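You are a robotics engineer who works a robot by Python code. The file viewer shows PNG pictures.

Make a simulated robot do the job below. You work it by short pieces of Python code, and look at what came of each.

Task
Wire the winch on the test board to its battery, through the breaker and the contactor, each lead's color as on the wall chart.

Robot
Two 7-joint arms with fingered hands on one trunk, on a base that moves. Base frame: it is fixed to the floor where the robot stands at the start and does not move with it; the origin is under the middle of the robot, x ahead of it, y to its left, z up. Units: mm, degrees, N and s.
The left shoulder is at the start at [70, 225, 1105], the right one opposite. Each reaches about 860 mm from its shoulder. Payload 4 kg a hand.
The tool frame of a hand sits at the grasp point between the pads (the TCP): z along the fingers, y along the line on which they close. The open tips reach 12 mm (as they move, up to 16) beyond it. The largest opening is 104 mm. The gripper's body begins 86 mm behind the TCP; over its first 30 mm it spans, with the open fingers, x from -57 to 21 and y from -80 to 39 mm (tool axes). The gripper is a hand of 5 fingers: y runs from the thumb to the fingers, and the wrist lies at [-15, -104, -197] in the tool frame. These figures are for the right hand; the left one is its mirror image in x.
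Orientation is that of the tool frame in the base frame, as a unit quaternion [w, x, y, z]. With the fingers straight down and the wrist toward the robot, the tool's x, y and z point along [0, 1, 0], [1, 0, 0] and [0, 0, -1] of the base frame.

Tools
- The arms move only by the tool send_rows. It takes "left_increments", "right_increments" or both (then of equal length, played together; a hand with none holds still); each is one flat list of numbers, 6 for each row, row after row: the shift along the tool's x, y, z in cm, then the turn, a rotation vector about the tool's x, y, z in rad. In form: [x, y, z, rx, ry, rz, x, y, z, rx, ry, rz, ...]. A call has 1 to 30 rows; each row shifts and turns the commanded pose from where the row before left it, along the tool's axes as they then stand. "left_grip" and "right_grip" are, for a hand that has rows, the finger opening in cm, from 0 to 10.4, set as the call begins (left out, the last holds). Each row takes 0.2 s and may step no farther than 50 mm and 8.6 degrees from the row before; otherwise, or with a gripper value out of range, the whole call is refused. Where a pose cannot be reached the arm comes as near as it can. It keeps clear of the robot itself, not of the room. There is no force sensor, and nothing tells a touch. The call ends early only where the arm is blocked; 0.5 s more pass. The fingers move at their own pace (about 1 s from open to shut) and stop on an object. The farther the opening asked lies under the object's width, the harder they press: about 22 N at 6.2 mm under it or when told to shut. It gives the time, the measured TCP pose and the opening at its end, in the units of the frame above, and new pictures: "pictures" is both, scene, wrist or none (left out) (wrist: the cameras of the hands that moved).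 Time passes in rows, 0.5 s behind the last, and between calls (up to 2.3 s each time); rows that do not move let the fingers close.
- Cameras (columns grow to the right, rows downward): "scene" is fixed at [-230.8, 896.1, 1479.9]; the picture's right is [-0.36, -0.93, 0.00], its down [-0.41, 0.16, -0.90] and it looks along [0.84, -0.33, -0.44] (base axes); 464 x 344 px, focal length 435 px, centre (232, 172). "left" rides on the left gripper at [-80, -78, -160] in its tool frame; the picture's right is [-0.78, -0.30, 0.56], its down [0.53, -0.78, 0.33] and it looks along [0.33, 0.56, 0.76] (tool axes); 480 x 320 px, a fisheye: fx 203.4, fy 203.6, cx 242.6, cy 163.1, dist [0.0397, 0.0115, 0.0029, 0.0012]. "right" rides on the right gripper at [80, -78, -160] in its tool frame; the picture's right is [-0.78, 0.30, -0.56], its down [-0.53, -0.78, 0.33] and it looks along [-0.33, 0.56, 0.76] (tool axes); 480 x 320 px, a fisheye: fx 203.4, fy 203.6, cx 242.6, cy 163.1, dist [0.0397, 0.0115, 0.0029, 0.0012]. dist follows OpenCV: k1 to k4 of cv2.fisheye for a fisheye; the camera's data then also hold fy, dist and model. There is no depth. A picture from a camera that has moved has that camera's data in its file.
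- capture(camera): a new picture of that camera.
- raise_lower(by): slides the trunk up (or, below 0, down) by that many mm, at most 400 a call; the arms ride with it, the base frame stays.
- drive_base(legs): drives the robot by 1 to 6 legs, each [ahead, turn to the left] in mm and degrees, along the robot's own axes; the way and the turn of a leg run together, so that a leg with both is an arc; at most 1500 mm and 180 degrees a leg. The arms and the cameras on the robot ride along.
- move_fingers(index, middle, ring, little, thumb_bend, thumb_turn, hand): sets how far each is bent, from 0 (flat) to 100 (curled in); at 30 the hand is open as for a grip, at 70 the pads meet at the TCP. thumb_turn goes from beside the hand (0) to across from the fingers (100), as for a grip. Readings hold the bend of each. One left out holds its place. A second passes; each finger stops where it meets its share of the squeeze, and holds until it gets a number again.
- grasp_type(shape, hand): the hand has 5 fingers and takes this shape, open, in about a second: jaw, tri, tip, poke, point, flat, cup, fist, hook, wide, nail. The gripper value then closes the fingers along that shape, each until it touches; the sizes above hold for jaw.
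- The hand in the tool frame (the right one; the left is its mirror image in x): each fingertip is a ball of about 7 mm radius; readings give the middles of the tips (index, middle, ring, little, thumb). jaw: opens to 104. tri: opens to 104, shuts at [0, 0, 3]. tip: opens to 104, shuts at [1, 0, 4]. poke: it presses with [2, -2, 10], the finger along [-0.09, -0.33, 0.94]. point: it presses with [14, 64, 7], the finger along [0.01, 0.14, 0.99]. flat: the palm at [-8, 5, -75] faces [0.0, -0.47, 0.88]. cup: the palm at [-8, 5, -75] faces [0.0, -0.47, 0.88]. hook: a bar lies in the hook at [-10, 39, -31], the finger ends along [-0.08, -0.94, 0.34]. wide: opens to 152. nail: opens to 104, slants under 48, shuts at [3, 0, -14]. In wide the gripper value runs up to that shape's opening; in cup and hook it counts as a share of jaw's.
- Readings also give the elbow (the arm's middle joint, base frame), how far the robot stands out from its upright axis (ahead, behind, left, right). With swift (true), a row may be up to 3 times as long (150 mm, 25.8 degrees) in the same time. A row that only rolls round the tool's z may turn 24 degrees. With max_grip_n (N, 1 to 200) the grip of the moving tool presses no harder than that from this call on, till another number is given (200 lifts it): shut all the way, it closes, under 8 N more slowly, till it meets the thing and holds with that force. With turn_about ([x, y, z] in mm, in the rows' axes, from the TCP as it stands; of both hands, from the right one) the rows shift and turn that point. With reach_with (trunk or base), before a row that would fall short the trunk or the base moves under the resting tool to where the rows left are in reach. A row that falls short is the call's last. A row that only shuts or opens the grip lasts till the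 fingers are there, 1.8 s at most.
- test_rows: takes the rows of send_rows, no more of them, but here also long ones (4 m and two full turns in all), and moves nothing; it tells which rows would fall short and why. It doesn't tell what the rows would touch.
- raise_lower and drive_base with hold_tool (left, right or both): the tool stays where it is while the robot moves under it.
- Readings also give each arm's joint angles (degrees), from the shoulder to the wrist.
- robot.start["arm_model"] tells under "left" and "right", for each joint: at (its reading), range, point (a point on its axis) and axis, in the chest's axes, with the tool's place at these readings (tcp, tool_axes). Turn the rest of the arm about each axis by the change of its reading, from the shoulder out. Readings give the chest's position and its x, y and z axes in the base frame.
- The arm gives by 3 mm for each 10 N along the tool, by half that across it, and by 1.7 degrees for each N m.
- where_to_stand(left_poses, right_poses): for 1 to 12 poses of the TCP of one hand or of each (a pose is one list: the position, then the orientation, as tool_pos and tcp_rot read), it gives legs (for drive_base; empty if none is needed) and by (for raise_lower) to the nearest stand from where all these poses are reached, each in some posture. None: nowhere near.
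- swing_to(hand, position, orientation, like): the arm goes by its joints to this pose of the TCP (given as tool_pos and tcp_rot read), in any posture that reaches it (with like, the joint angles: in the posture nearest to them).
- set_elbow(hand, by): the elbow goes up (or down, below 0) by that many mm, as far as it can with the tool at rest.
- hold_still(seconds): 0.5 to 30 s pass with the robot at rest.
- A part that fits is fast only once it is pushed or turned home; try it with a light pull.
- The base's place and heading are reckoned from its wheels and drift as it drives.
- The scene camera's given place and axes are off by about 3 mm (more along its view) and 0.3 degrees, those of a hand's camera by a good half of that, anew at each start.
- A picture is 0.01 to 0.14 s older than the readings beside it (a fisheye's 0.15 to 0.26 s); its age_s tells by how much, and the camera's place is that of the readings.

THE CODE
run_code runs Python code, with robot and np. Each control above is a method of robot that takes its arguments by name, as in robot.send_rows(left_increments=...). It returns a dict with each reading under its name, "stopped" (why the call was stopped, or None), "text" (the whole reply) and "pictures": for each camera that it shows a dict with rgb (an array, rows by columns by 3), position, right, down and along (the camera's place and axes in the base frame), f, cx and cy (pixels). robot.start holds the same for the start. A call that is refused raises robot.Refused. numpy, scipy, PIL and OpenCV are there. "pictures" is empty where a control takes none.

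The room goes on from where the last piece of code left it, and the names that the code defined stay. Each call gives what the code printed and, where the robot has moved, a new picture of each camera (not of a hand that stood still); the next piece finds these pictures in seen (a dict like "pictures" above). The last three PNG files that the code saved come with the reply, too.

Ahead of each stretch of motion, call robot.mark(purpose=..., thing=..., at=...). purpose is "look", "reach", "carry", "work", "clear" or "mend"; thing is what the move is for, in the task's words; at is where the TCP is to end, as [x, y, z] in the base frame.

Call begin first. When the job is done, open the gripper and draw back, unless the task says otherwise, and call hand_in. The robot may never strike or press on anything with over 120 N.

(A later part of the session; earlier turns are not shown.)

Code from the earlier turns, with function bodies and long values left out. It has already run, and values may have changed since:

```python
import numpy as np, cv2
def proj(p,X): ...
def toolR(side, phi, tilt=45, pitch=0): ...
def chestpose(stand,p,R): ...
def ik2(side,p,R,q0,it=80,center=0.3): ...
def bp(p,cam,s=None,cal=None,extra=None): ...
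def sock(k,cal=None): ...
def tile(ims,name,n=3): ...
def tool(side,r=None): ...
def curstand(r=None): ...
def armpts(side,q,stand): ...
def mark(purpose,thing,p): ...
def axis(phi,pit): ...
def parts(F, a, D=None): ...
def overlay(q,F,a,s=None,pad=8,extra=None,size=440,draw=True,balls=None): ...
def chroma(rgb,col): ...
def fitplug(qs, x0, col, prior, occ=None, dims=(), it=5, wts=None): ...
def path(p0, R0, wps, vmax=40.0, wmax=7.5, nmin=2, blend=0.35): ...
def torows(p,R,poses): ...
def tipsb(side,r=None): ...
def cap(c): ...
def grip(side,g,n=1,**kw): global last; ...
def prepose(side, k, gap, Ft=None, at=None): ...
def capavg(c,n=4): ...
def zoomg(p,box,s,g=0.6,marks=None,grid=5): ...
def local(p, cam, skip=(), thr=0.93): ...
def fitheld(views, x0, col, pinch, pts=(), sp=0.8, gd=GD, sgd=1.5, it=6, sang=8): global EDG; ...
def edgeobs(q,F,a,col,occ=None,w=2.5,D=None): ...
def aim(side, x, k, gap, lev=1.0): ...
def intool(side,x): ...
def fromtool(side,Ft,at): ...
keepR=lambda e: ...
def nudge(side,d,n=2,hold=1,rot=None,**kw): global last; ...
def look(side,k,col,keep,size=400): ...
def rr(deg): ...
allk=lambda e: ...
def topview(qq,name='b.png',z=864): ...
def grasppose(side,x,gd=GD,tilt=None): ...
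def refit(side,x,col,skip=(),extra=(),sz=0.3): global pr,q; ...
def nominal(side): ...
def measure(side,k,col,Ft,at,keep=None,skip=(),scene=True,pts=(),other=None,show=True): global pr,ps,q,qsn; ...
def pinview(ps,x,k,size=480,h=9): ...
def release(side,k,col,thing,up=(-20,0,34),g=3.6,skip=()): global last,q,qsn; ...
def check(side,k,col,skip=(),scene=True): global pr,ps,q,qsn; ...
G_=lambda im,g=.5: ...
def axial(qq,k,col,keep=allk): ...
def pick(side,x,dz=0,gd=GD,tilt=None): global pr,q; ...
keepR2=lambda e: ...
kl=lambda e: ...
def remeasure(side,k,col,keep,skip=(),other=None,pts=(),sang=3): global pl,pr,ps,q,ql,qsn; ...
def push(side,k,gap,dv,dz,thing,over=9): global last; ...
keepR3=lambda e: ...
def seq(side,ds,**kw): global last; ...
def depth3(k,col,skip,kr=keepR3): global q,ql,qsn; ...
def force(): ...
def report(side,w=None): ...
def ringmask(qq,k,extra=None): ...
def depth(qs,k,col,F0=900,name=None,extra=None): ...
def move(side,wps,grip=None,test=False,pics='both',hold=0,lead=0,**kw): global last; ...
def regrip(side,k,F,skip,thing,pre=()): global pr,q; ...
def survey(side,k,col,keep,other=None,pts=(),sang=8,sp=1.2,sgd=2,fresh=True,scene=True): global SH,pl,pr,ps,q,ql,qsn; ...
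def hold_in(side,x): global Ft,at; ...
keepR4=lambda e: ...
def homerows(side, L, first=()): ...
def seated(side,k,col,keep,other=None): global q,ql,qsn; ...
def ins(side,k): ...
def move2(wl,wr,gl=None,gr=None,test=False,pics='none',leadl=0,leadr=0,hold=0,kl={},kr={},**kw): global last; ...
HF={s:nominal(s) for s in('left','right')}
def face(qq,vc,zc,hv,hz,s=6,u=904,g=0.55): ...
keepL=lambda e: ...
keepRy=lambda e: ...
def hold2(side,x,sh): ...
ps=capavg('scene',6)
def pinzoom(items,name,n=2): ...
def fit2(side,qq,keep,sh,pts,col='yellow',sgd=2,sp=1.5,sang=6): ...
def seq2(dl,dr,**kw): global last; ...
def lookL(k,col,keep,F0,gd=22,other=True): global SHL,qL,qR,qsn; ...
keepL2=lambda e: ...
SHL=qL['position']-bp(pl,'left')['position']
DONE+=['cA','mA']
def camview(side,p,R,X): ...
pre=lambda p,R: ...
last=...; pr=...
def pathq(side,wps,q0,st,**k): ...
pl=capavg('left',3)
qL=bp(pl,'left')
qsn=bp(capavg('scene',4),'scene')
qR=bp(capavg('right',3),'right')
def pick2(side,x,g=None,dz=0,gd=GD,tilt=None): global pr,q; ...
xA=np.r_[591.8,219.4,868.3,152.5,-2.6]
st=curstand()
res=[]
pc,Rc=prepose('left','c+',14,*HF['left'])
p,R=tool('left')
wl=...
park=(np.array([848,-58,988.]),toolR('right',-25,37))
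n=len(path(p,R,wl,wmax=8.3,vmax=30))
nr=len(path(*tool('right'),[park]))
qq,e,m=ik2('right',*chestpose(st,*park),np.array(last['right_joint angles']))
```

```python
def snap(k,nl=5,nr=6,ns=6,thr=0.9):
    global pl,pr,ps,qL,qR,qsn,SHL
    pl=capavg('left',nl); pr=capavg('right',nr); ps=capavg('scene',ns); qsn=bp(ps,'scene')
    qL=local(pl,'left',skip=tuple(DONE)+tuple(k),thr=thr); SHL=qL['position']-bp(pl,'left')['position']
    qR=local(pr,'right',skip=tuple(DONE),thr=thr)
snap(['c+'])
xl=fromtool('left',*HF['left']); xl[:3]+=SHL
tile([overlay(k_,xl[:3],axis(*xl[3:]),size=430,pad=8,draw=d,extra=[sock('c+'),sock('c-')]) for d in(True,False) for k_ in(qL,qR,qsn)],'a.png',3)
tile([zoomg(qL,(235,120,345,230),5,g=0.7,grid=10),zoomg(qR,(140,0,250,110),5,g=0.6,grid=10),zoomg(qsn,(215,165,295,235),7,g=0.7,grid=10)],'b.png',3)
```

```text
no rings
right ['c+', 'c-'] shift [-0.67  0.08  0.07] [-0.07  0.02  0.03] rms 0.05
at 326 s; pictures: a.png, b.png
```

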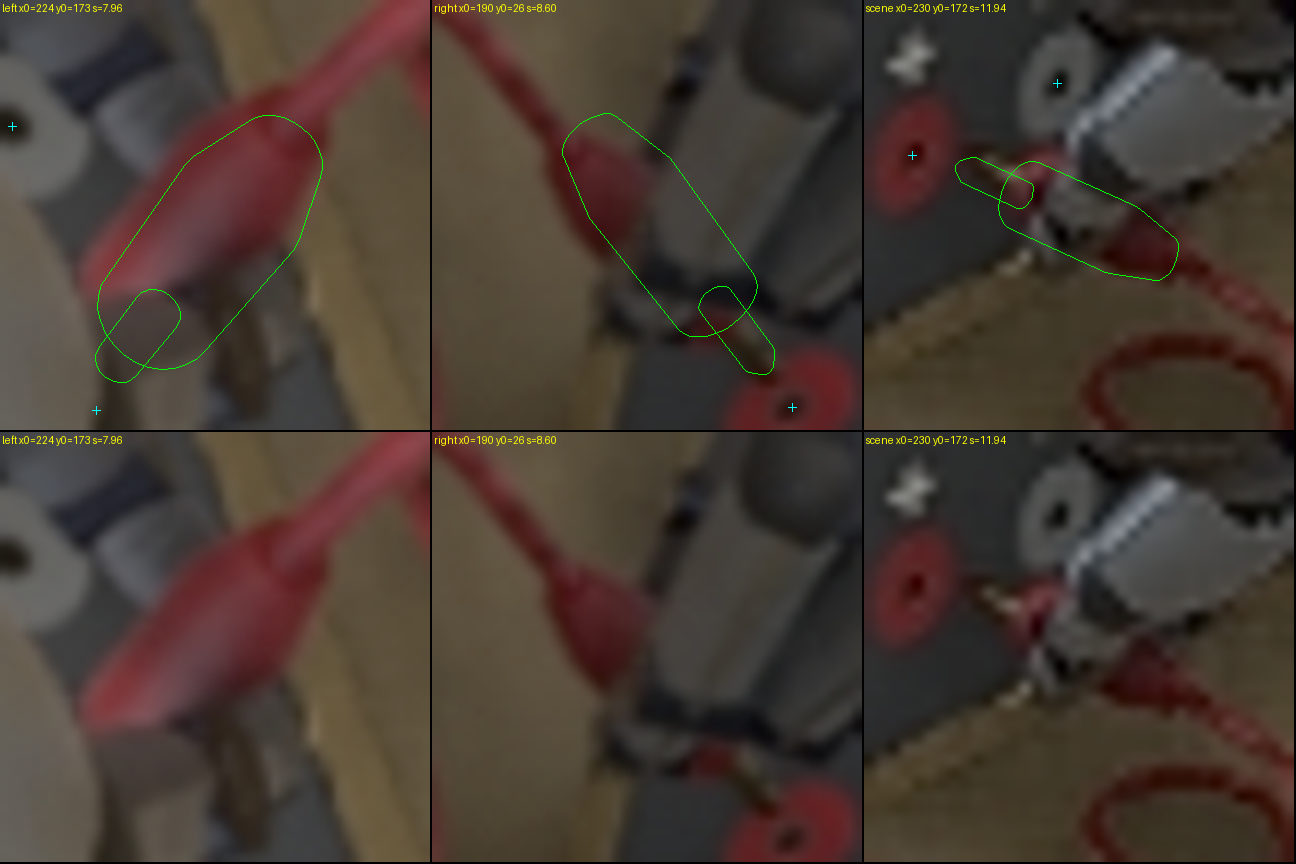

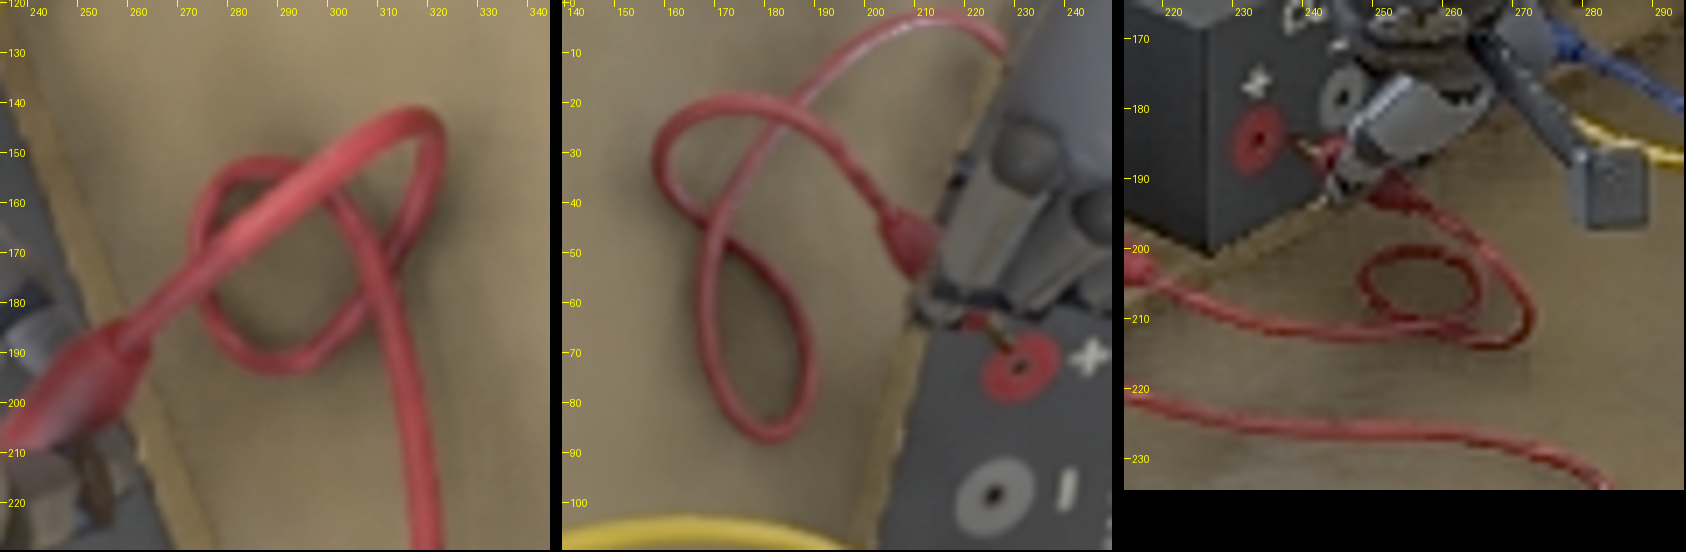

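```python
c1=proj(qR,sock('c+')); c2=proj(qsn,sock('c+'))
tile([zoomg(qR,(c1[0]-16,c1[1]-14,c1[0]+6,c1[1]+8),26,g=0.55,grid=2,marks=[c1]),zoomg(qsn,(c2[0]-4,c2[1]-8,c2[0]+14,c2[1]+10),32,g=0.55,grid=2,marks=[c2])],'b.png',2)
keepLr=lambda e:(e[:,1]<203+np.clip((248-e[:,0])*0.3,0,4))
keepRs=lambda e:(e[:,0]<211)&(e[:,1]<54)&(e[:,0]-e[:,1]<168)
xp=xl.copy()
x1=fitheld([(qL,keepLr,1),(qR,keepRs,1)],xp+[0,0,1,3,3],'red',xp[:3]-22*axis(*xp[3:]),sp=2,gd=21,sgd=3,sang=8,it=9)
print(x1[:3]+20*axis(*x1[3:])-sock('c+'))
tile([overlay(k_,x1[:3],axis(*x1[3:]),size=480,pad=8,extra=[sock('c+')]) for k_ in(qL,qR,qsn)],'a.png',3)
```

```text
F [870.4 132.6 915.2] yaw,pitch [-1.   4.1] tip [890.4 132.2 916.6] +- [0.4 0.6 0.7] gd 22.3 off [ 0.  -3.9 -1.1] bias [ 0.13 -0.03] n [72, 19] res [0.2, 0.31]
[-13.64799963  -5.79426529   3.38318645]
at 326 s; pictures: b.png, a.png
```

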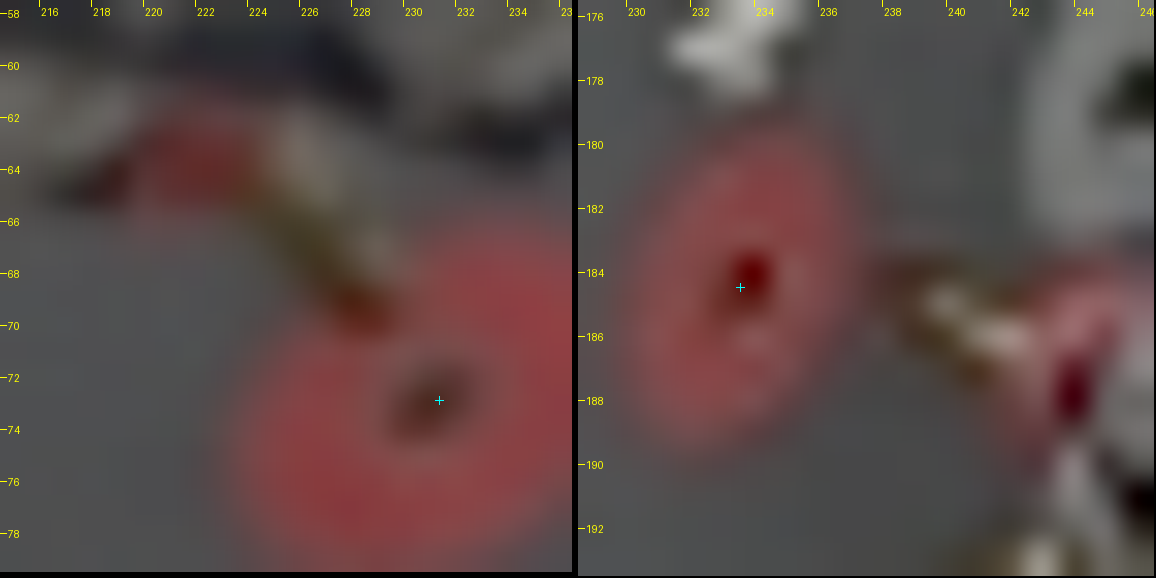

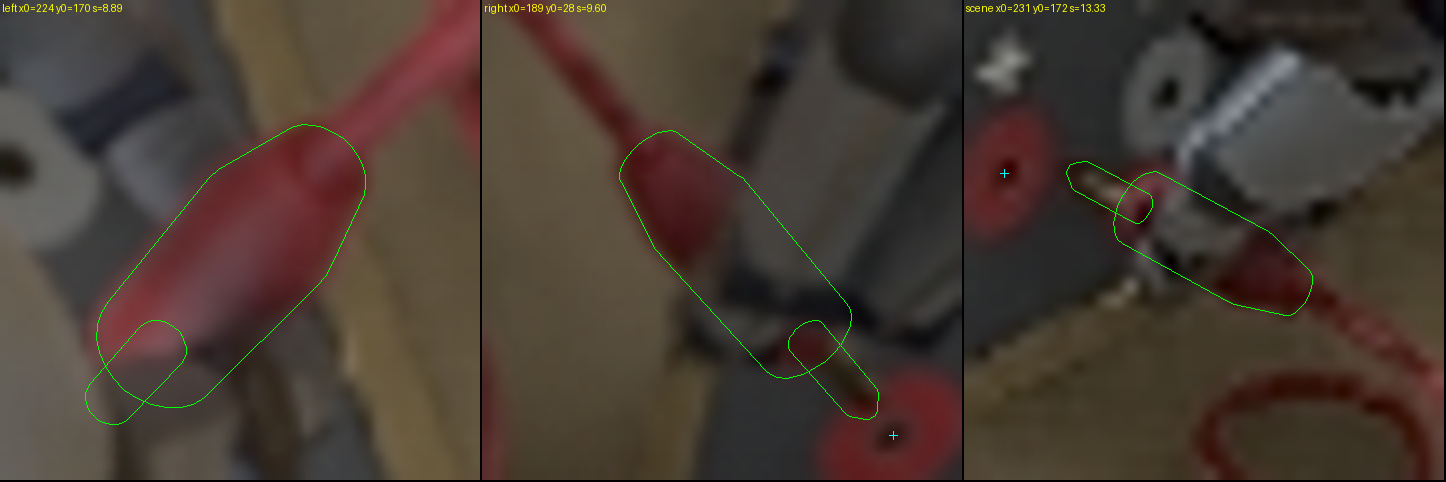

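```python
x1=fitheld([(qL,keepLr,1),(qR,keepRs,1)],x1,'red',x1[:3]-22*axis(*x1[3:]),sp=3,gd=22,sgd=3,sang=8,it=7,pts=[(qR,16.7,(228.4,68.5),0.35),(qsn,16.7,(238.6,184.6),0.35),(qR,6,(225.2,64.4),0.5)])
print(x1[:3]+20*axis(*x1[3:])-sock('c+'))
hold2('left',x1,SHL); tl=aim('left',x1,'c+',3.5,0.8); print(tl[0]-tool('left')[0])
move('left',[tl],vmax=7,wmax=3,nmin=3,hold=1,pics='none')
```

```text
F [870.3 133.2 915.8] yaw,pitch [-0.   5.1] tip [890.3 133.2 917.6] +- [0.3 0.4 0.4] gd 22.0 off [-0.   0.2  0.2] bias [ 0.14 -0.02] n [73, 19] res [0.23, 0.37, 0.21, 1.29, 0.61]
[-13.74164396  -4.82068596   4.33433951]
[10.45896829  4.79429356 -1.23589074]
left t 327.4 stop None p [857.6 141.5 917.1] open 13.3 q [  92.   48. -133.   97.   12.  -10.   36.] elbow [ 651.  447. 1298.] chest z 1300.3
 err [ 0.73  1.63 -0.76] [-0.02 -0.05  0.33]
 tips tool [-0.6 12.5  4.1] [ -1.  -13.5   3.1] board [859.7 129.1 913.3] [857.9 155.  914. ]
 push (u,v) from trunk lean ~N [-0. -0.]
at 328 s; pictures: scene, left
```

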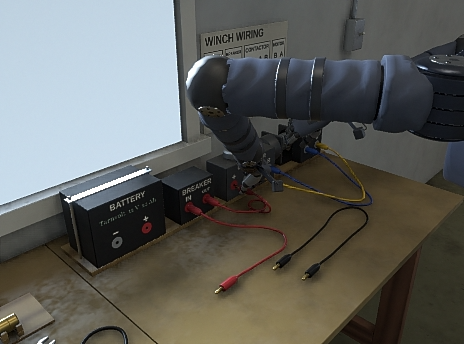

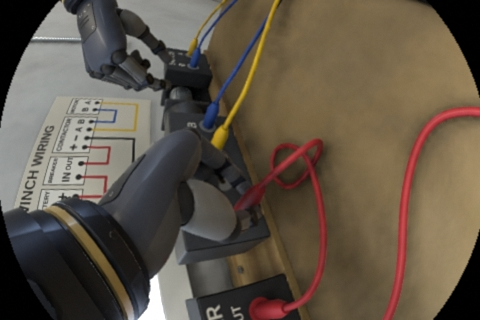

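```python
snap(['c+'])
def resurvey(k,col,views,pts=(),h=(11,9)):
    xp=fromtool('left',*HF['left']); xp[:3]+=SHL; print('predicted',(xp[:3]+20*axis(*xp[3:])-sock(k)).round(1))
    x=fitheld(views,xp,col,xp[:3]-22*axis(*xp[3:]),sp=2,gd=22,sgd=2,sang=5,it=8,pts=pts); print('fitted',(x[:3]+20*axis(*x[3:])-sock(k)).round(1))
    tile([overlay(k_,x[:3],axis(*x[3:]),size=480,pad=8,extra=[sock(k)]) for k_ in(qL,qR,qsn)],'a.png',3)
    pinzoom([(qR,x,k,h[0]),(qsn,x,k,h[1])],'b.png'); return x
def rearkeep(qq,x,s0=-27):
    # edges of the plug's rear part only, on the side away from the fingers
    a=axis(*x[3:]); c=proj(qq,x[:3]+s0*a); d=proj(qq,x[:3]+(s0-10)*a)-c; d/=np.linalg.norm(d); n=proj(qq,x[:3]+s0*a+[0,0,5])-c; n-=d*(n@d); n/=np.linalg.norm(n)
    return lambda e:(((e-c)@d>-3)&((e-c)@n<-1))|((e-c)@d>5)
xp=fromtool('left',*HF['left']); x1=resurvey('c+','red',[(qL,keepLr,1),(qR,rearkeep(qR,xp),1)])
```

```text
no rings
right ['c-'] shift [-0.49  0.67 -0.08] [-0.07  0.01 -0.  ] rms 0.01
predicted [-2.8  1.9 -0.7]
F [880.4 140.  910.7] yaw,pitch [0.6 0.1] tip [900.4 140.2 910.8] +- [0.3 0.7 0.7] gd 21.1 off [ 0.   0.1 -1. ] bias [ 0.11 -0.04] n [73, 30] res [0.26, 0.54]
fitted [-3.6  2.1 -2.5]
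at 328 s; pictures: a.png, b.png
```

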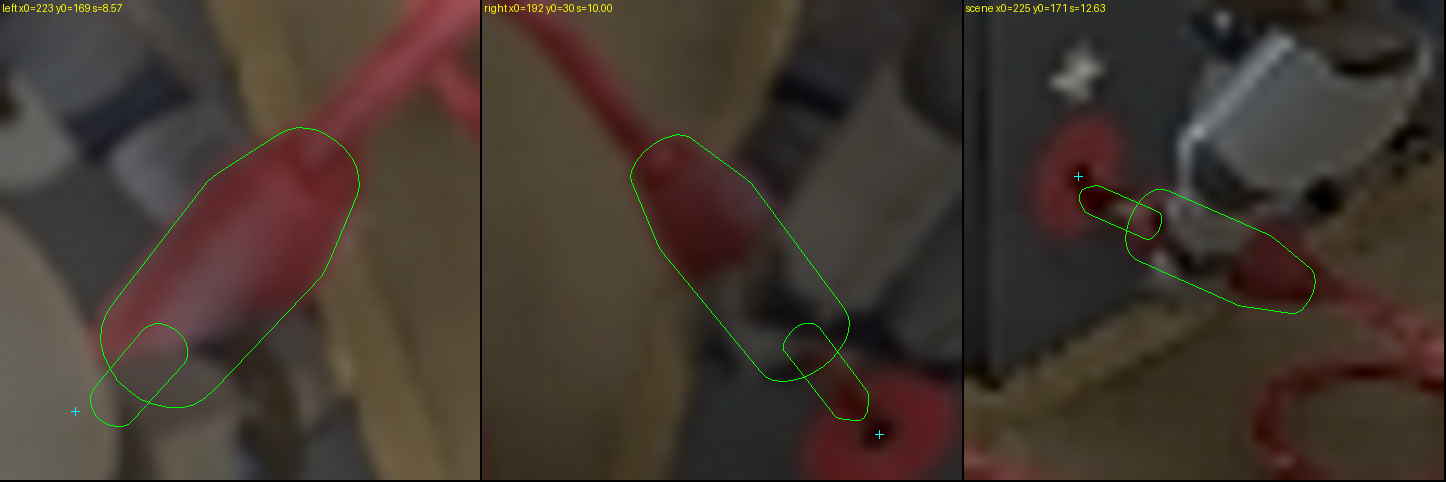

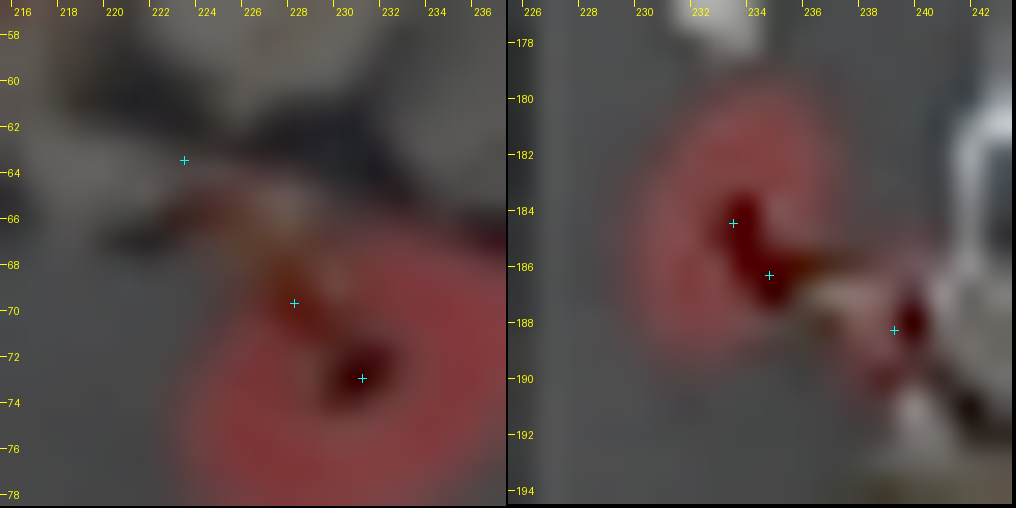

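```python
x1=fitheld([(qL,keepLr,1),(qR,rearkeep(qR,x1),1)],x1,'red',x1[:3]-22*axis(*x1[3:]),sp=3,gd=22,sgd=3,sang=8,it=7,pts=[(qR,16.7,(229.0,69.4),0.35),(qsn,16.7,(234.7,186.1),0.35),(qR,8,(226.8,66.3),0.5)])
e=x1[:3]+20*axis(*x1[3:])-sock('c+'); print(e)
c=np.array([0,-e[1],-e[2]])
if np.linalg.norm(c)<4:
    mark('work','red lead plug into contactor +',tool('left')[0]+[23,0,0]+c)
    seq('left',[c*.6,c+[1,0,0],c+[3.5,0,0],c+[6.5,.2,0],c+[9.5,.8,0],c+[12.5,1.6,0],c+[12.5,1.6,0]],pictures='none')
    xl=lookL('c+','red',keepLr,tool('left')[0][0]+22)
```

```text
F [880.5 140.4 911.2] yaw,pitch [1.4 1. ] tip [900.4 140.9 911.6] +- [0.3 0.4 0.4] gd 22.1 off [-0.   0.1  0.2] bias [ 0.11 -0.  ] n [73, 27] res [0.26, 0.48, 0.43, 0.15, 0.75]
[-3.5530674   2.83433294 -1.64510908]
left t 329.5 stop None p [867.6 137.9 917.6] open 13.3 q [  93.   46. -133.   95.   14.   -8.   37.] elbow [ 652.  439. 1298.] chest z 1300.3
 tips tool [-0.4 12.7  3.6] [ -1.2 -13.8   3.8] board [869.6 125.3 914.3] [868.1 151.8 913.8]
 push (u,v) from trunk lean ~N [3. 0.]
no rings
F [885.1 138.3 913.3] yaw,pitch [1.4 0.3] tip [905.1 138.8 913.4] +- [1.4 1.4 1.5] gd 17.5 off [ 0.  -0.1  0. ] bias [0.06] n [68] res [0.22]
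at 329 s; pictures: scene, left, a.png
```

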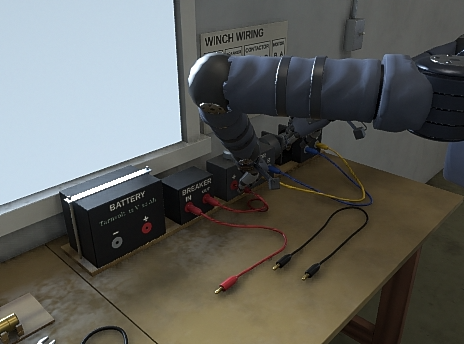

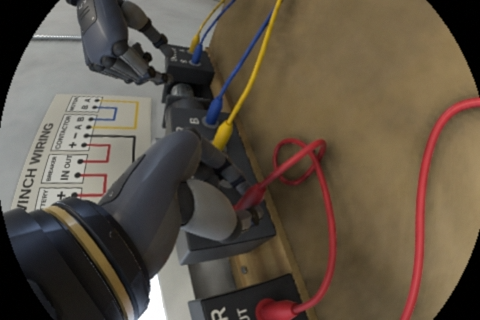

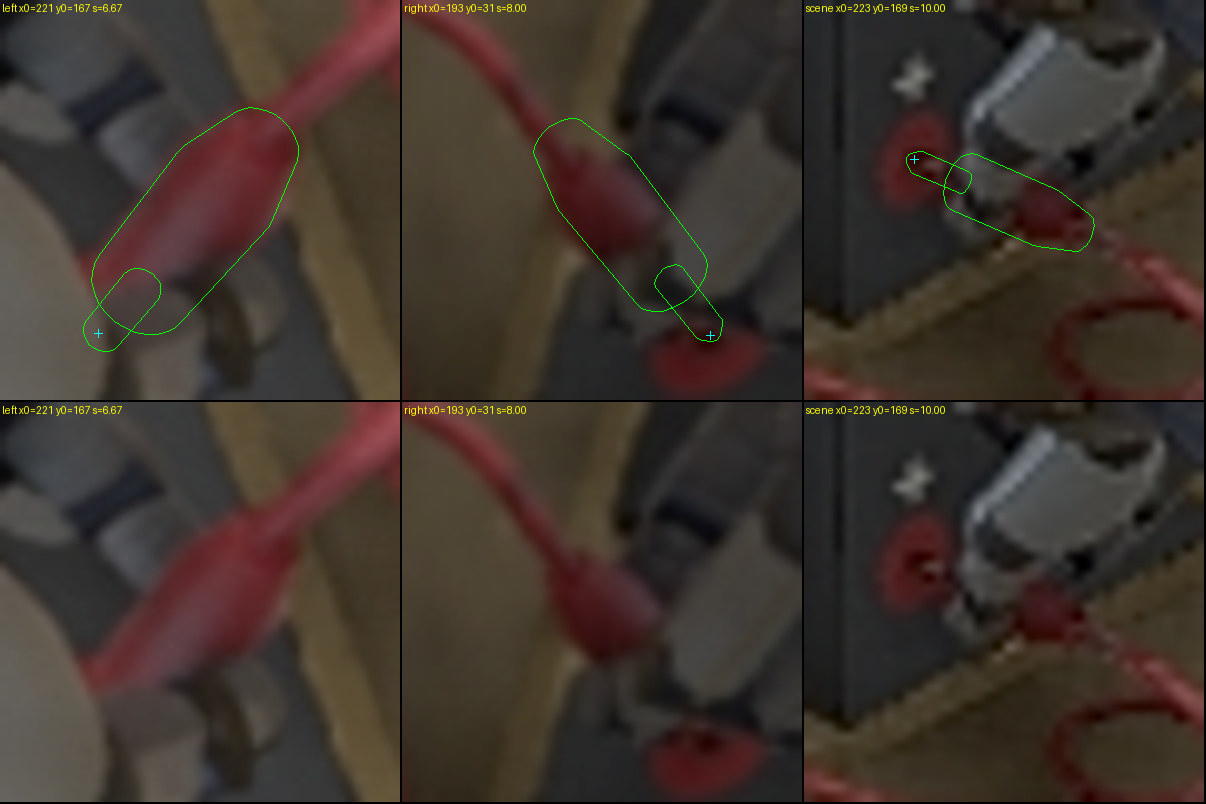

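```python
d=homerows('left',20.5)+[0,0,.7]
seq('left',d,pictures='none')
def look3(k,col,keep,F0=902,right=True):
    snap([k],3,4,4); s=sock(k); xp=np.r_[F0,s[1],s[2],0,0]
    v=[(qL,ringmask(qL,k,keep) if col=='red' else keep,0.5)]+([(qR,rearkeep(qR,xp),1)] if right else [])
    x=fitheld(v,xp,col,xp[:3]-[22,0,0],sp=1,gd=22,sgd=6,sang=3,it=8)
    tile([overlay(kk,s,axis(0,0),size=400,pad=9,draw=d,extra=[s]) for d in(True,False) for kk in(qL,qR,qsn)],'a.png',3); return x
xl=look3('c+','red',keepLr)
```

```text
left t 332.3 stop None p [883.6 139.9 918.3] open 13.0 q [  94.   44. -135.   90.   15.   -4.   37.] elbow [ 662.  430. 1301.] chest z 1300.5
 tips tool [-1.6 12.1  2.7] [ -2.  -12.1   1.9] board [884.  127.8 915.1] [882.6 152.  915.7]
 push (u,v) from trunk lean ~N [15.  3.]
no rings
right ['c-'] shift [0.21 0.6  0.91] [-0.04 -0.08 -0.03] rms 0.01
F [902.2 137.6 911.4] yaw,pitch [-2.  -2.4] tip [922.1 136.8 910.6] +- [0.6 1.1 1.2] gd 22.2 off [-0.   0.3 -0.9] bias [ 0.23 -0.21] n [57, 25] res [0.16, 0.43]
at 332 s; pictures: scene, left, a.png
```

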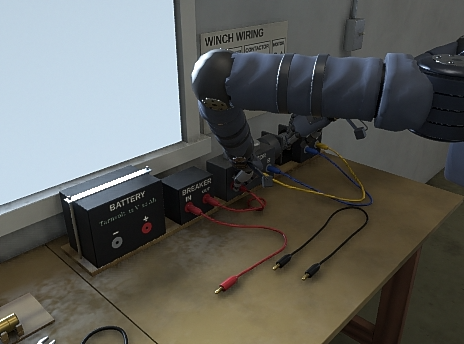

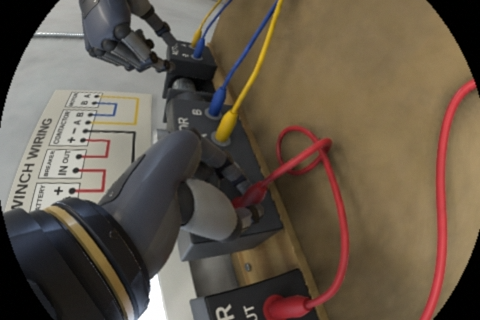

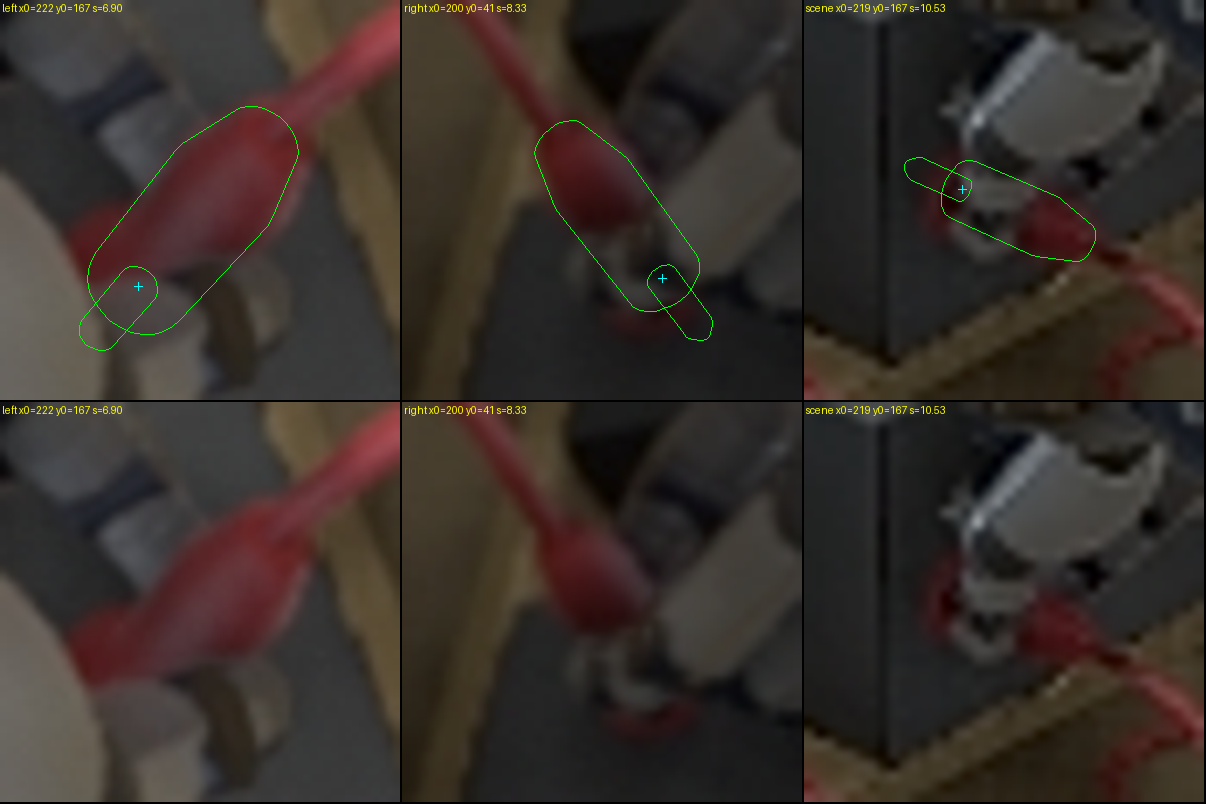

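```python
seq('left',[[2.5,.8,-.5],[3.5,1,0],[-3,-1.2,.5],[-9,-2.8,.8],[-13,-3.8,1],[-13,-3.8,1]],pictures='none')
xl=look3('c+','red',keepLr)
topview(qsn)
```

```text
left t 334.0 stop None p [880.8 139.3 917.4] open 13.5 q [  93.   45. -134.   92.   14.   -6.   36.] elbow [ 657.  435. 1301.] chest z 1299.5
 tips tool [-0.9 11.7  2.5] [  0.1 -12.7   2.3] board [881.8 127.7 914.8] [881.6 152.1 915.5]
 push (u,v) from trunk lean ~N [-5.  0.]
no rings
right ['c-'] shift [-0.11  0.46  0.28] [-0.04 -0.02 -0.01] rms 0.01
F [901.6 137.4 910.6] yaw,pitch [-3.1 -3.9] tip [921.5 136.3 909.3] +- [0.7 1.2 1.1] gd 21.7 off [-0.   0.6 -1.1] bias [ 0.22 -0.27] n [51, 27] res [0.17, 0.41]
at 334 s; pictures: scene, a.png, b.png
```

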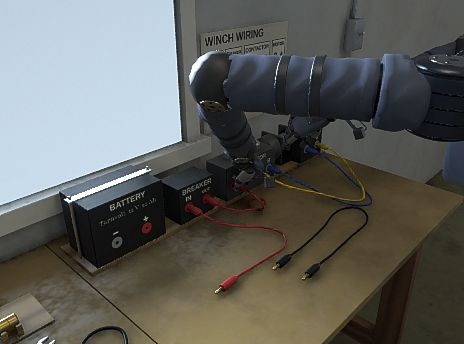

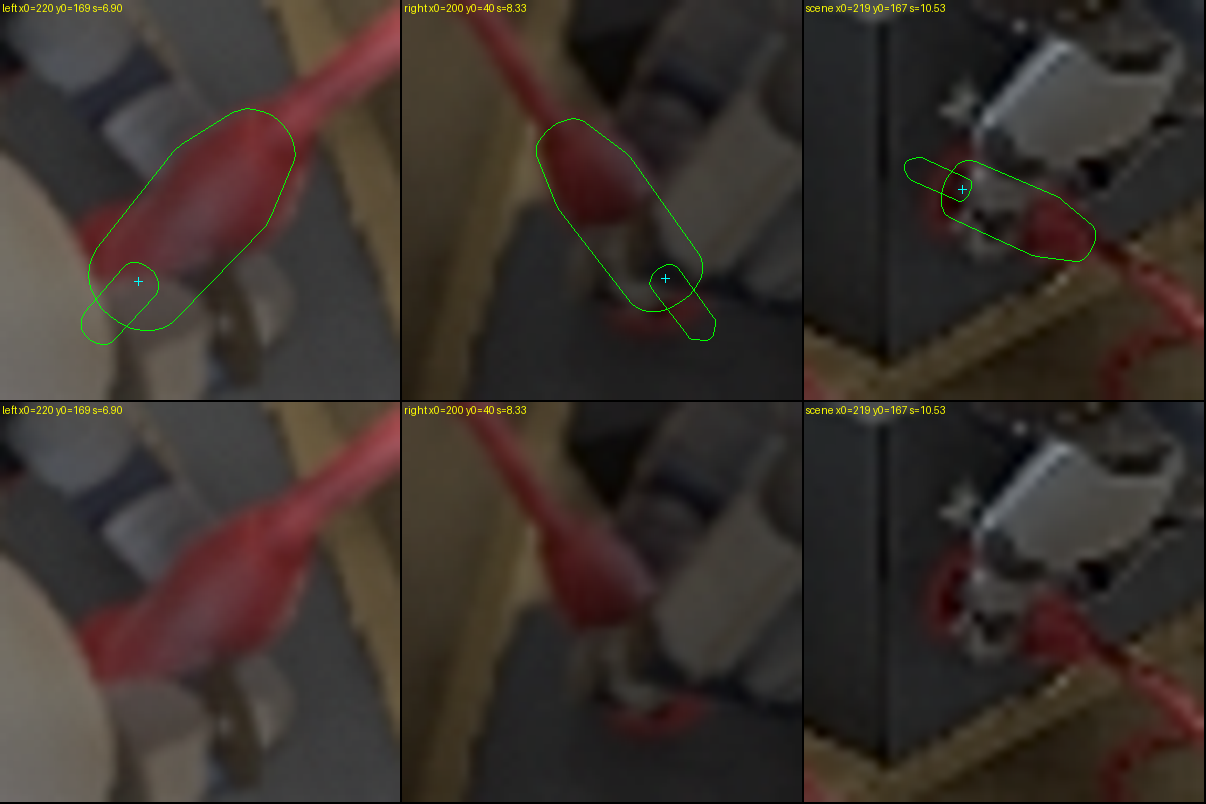

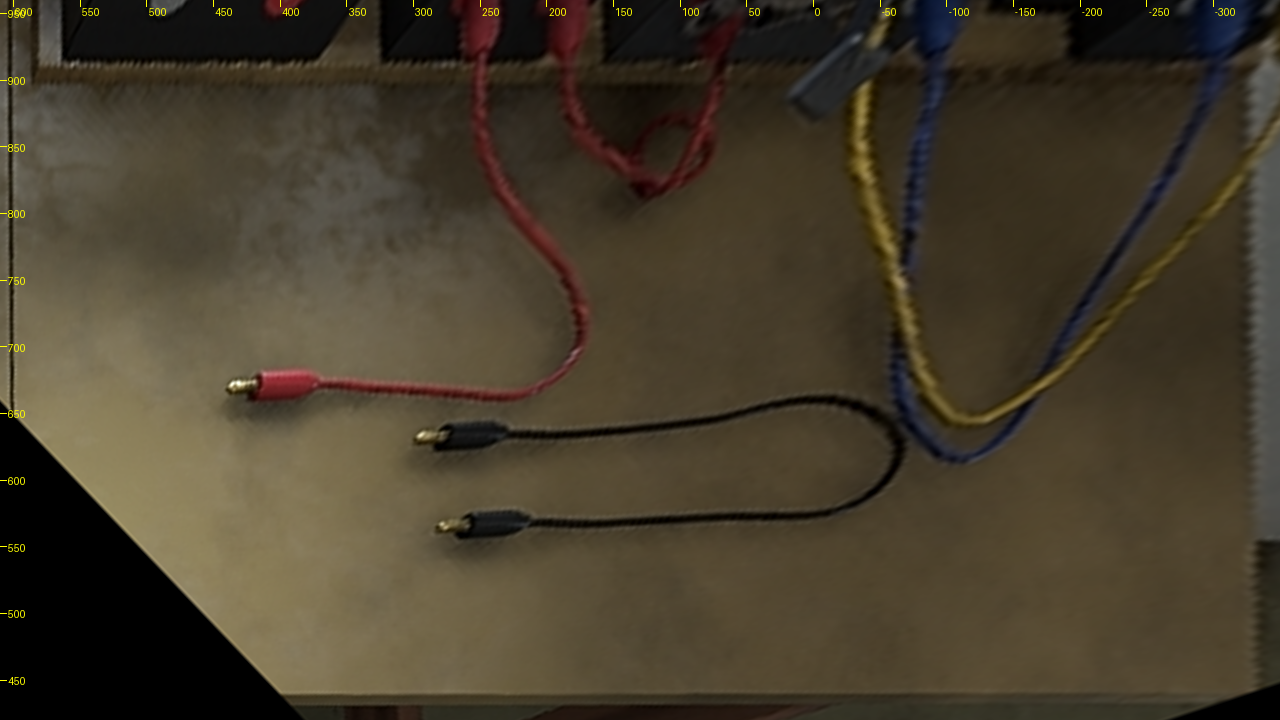

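```python
DONE.append('c+')
k1=fitplug([qsn],np.r_[631,281,867.2,92,0],'black',[5,5,.3,5,.5],it=7); k2=fitplug([qsn],np.r_[565,263,867.2,92,0],'black',[5,5,.3,5,.5],it=7)
B1=fitplug([qsn],np.r_[668,422,867.2,92,0],'red',[5,5,.3,5,.5],it=7)
tile([overlay(qsn,x_[:3],axis(*x_[3:]),size=400,pad=8) for x_ in(k1,k2,B1)],'b.png',3)
def leave(side,wps,g=3.2,un=4,test=False,**kw):
    global last
    p,R=tool(side); P=[(p+np.array(d,float),R) for d in([un,0,0],[un,0,0],[un-1,0,1],[un-4,0,6])]
    P+=path(*P[-1],[(p+[-16,0,48],R)]+wps,**kw); P+=[P[-1]]
    a={side+'_increments':torows(p,R,P)}; t=robot.test_rows(**a)['text']; print(len(P),t[:150].split('\n')[0])
    if test or 'every row' not in t: print(t); return False
    last=robot.send_rows(pictures='none',**a,**{side+'_grip':g}); report(side,wps[-1]); return True
pg,Rg=grasppose('left',k1)
wl=[(np.array([755,195,985.]),toolR('left',40,35)),(pg+[8,-3,62],toolR('left',84,37)),(pg+[0,0,28],Rg)]
leave('left',wl,test=True,wmax=8.3)
```

```text
fit [629.33 281.19 867.2   93.08  -0.04  -0.07] n [48] rms [0.12]
fit [563.64 264.26 867.19  93.    -0.03  -0.02] n [48] rms [0.15]
fit [668.29 418.87 867.2   92.75   0.12  -0.06] n [58] rms [0.1]
19 every row is in reach
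every row is in reach
left fingertips at the last pose, as now bent (base frame): [[477.0, 503.0, 899.0], [478.0, 470.0, 954.0], [472.0, 477.0, 969.0], [468.0, 482.0, 981.0], [454.0, 492.0, 900.0]]
at 334 s; pictures: scene, b.png
```

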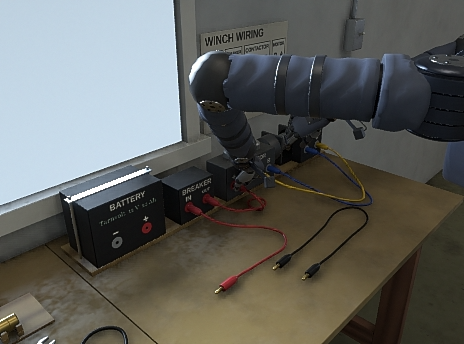

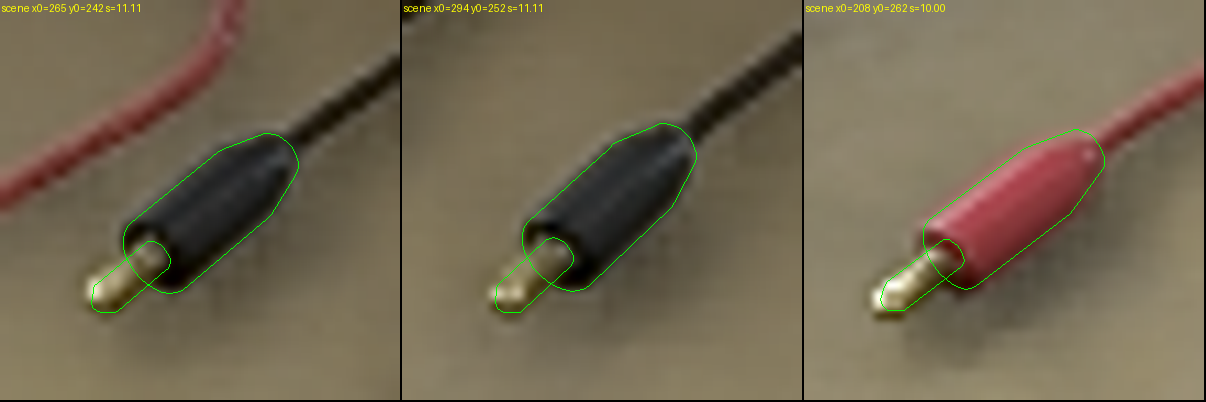

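```python
mark('reach','black lead plug',pg)
leave('left',wl,g=2.8,wmax=8.3)
k1=refit('left',k1,'black')
```

```text
19 every row is in reach
left t 338.2 stop None p [627.3 258.3 900.3] open 30.4 q [  70.   38. -123.  128.   31. -116.  109.] elbow [ 654.  398. 1197.] chest z 1301.5
 err [-3.8  -0.54  0.6 ] [0.09 0.19 0.09]
 tips tool [ 0.1 21.3  3.9] [  0.1 -21.8   2.8] board [648.5 261.9 897.2] [605.5 258.9 898.2]
 push (u,v) from trunk lean ~N [-0.  3.]
fit [628.61 282.5  867.19  92.43  -0.77  -0.15] n [104] rms [0.14]
at 338 s; pictures: scene, left, a.png
```

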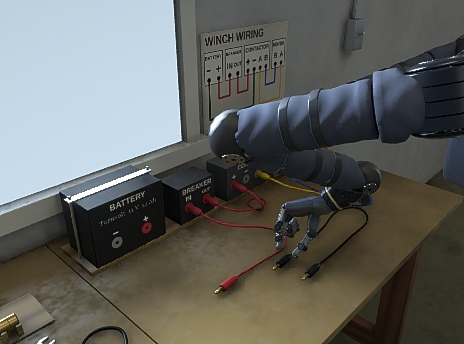

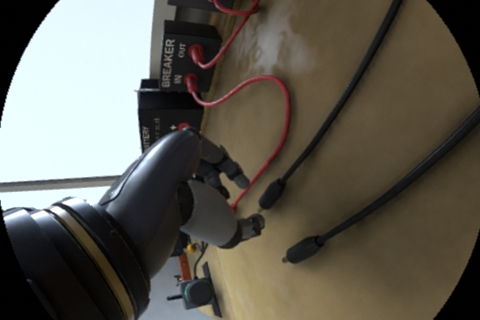

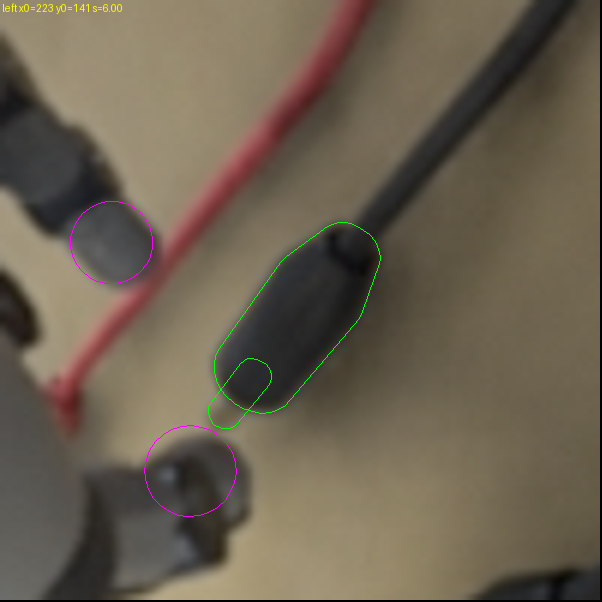

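```python
pg,Rg=grasppose('left',k1)
if move('left',[(pg+[0,0,9],Rg),(pg,Rg)],test=True,vmax=11,nmin=3): pick2('left',k1)
```

```text
5 rows; every row is in reach
left t 339.4 stop None p [631.3 260.7 872.6] open 30.4 q [  68.   37. -126.  123.   28. -112.  109.] elbow [ 651.  394. 1188.] chest z 1304.0
 err [1.12 0.54 0.9 ] [ 0.07  0.09 -0.26]
 tips tool [ 0.1 21.3  3.9] [  0.1 -21.8   2.8] board [652.5 263.9 869.5] [609.4 261.6 870.5]
 push (u,v) from trunk lean ~N [-0.  1.]
left t 341.3 stop None p [631.4 260.9 872.9] open 12.9 q [  68.   37. -126.  123.   28. -112.  109.] elbow [ 651.  394. 1188.] chest z 1304.0
 tips tool [-1.  12.9  2.7] [ -1.  -11.6   2.2] board [644.2 262.2 870.1] [619.7 260.9 870.6]
 push (u,v) from trunk lean ~N [-0.  1.]
at 341 s; pictures: scene, left, a.png
```

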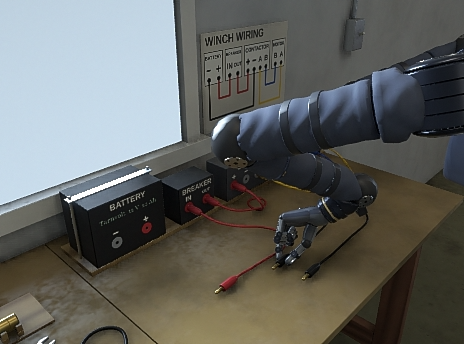

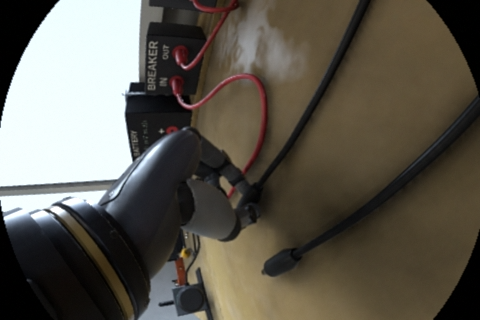

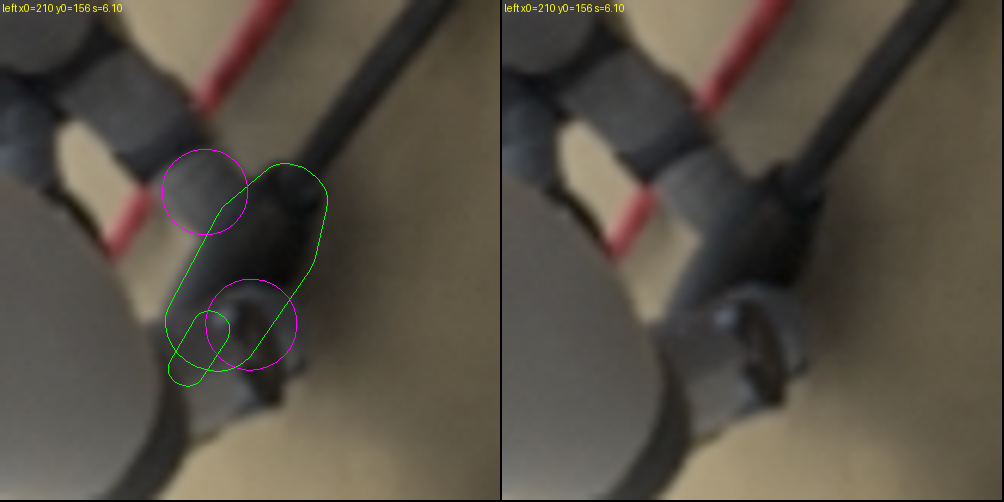

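```python
HF['left']=nominal('left'); pc,Rc=prepose('left','c-',14,*HF['left'])
p,R=tool('left')
wl=[(p+[8,-12,45],toolR('left',85,38)),(np.array([715,155,952.]),toolR('left',45,40)),(np.array([800,92,946.]),toolR('left',8,39)),(pc,Rc)]
if move('left',wl,test=True,wmax=8.3,vmax=32):
    mark('carry','black lead plug to contactor -',pc); move('left',wl,wmax=8.3,vmax=32,hold=1,pics='none')
```

```text
15 rows; every row is in reach
left t 345.0 stop None p [845.1  85.4 919.2] open 12.9 q [  88.   43. -127.   99.    6.  -20.   41.] elbow [ 663.  419. 1280.] chest z 1302.3
 err [-1.15 -0.74  1.54] [-0.13 -0.27  0.09]
 tips tool [-1.  12.9  2.7] [ -1.  -11.6   2.2] board [846.4  72.5 916.4] [845.2  97.  916.8]
 push (u,v) from trunk lean ~N [-0.  1.]
at 345 s; pictures: scene, left
```

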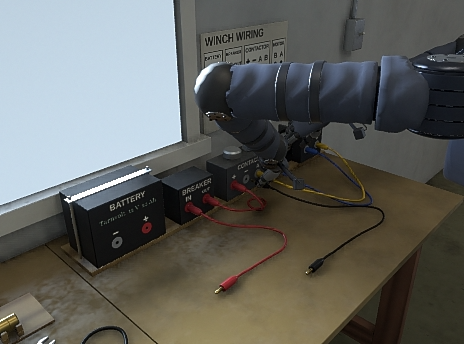

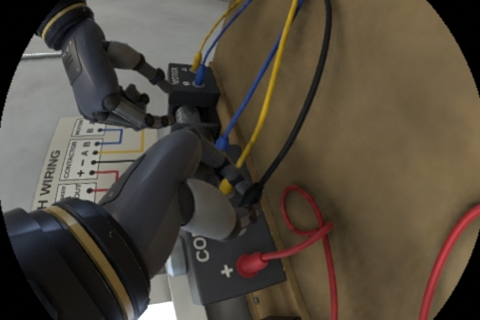

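```python
snap(['c-'])
xl=fromtool('left',*HF['left']); xl[:3]+=SHL
def bright(q_,g=0.55):
    z=dict(q_); z['rgb']=np.clip(255*(q_['rgb']/255.)**g,0,255).astype(np.uint8); return z
tile([overlay(bright(k_,.75),xl[:3],axis(*xl[3:]),size=430,pad=8,draw=d,extra=[sock('c-')]) for d in(True,False) for k_ in(qL,qR,qsn)],'a.png',3)
pinzoom([(qR,xl,'c-',12),(qsn,xl,'c-',9)],'b.png')
```

```text
no rings
no rings
at 345 s; pictures: a.png, b.png
```

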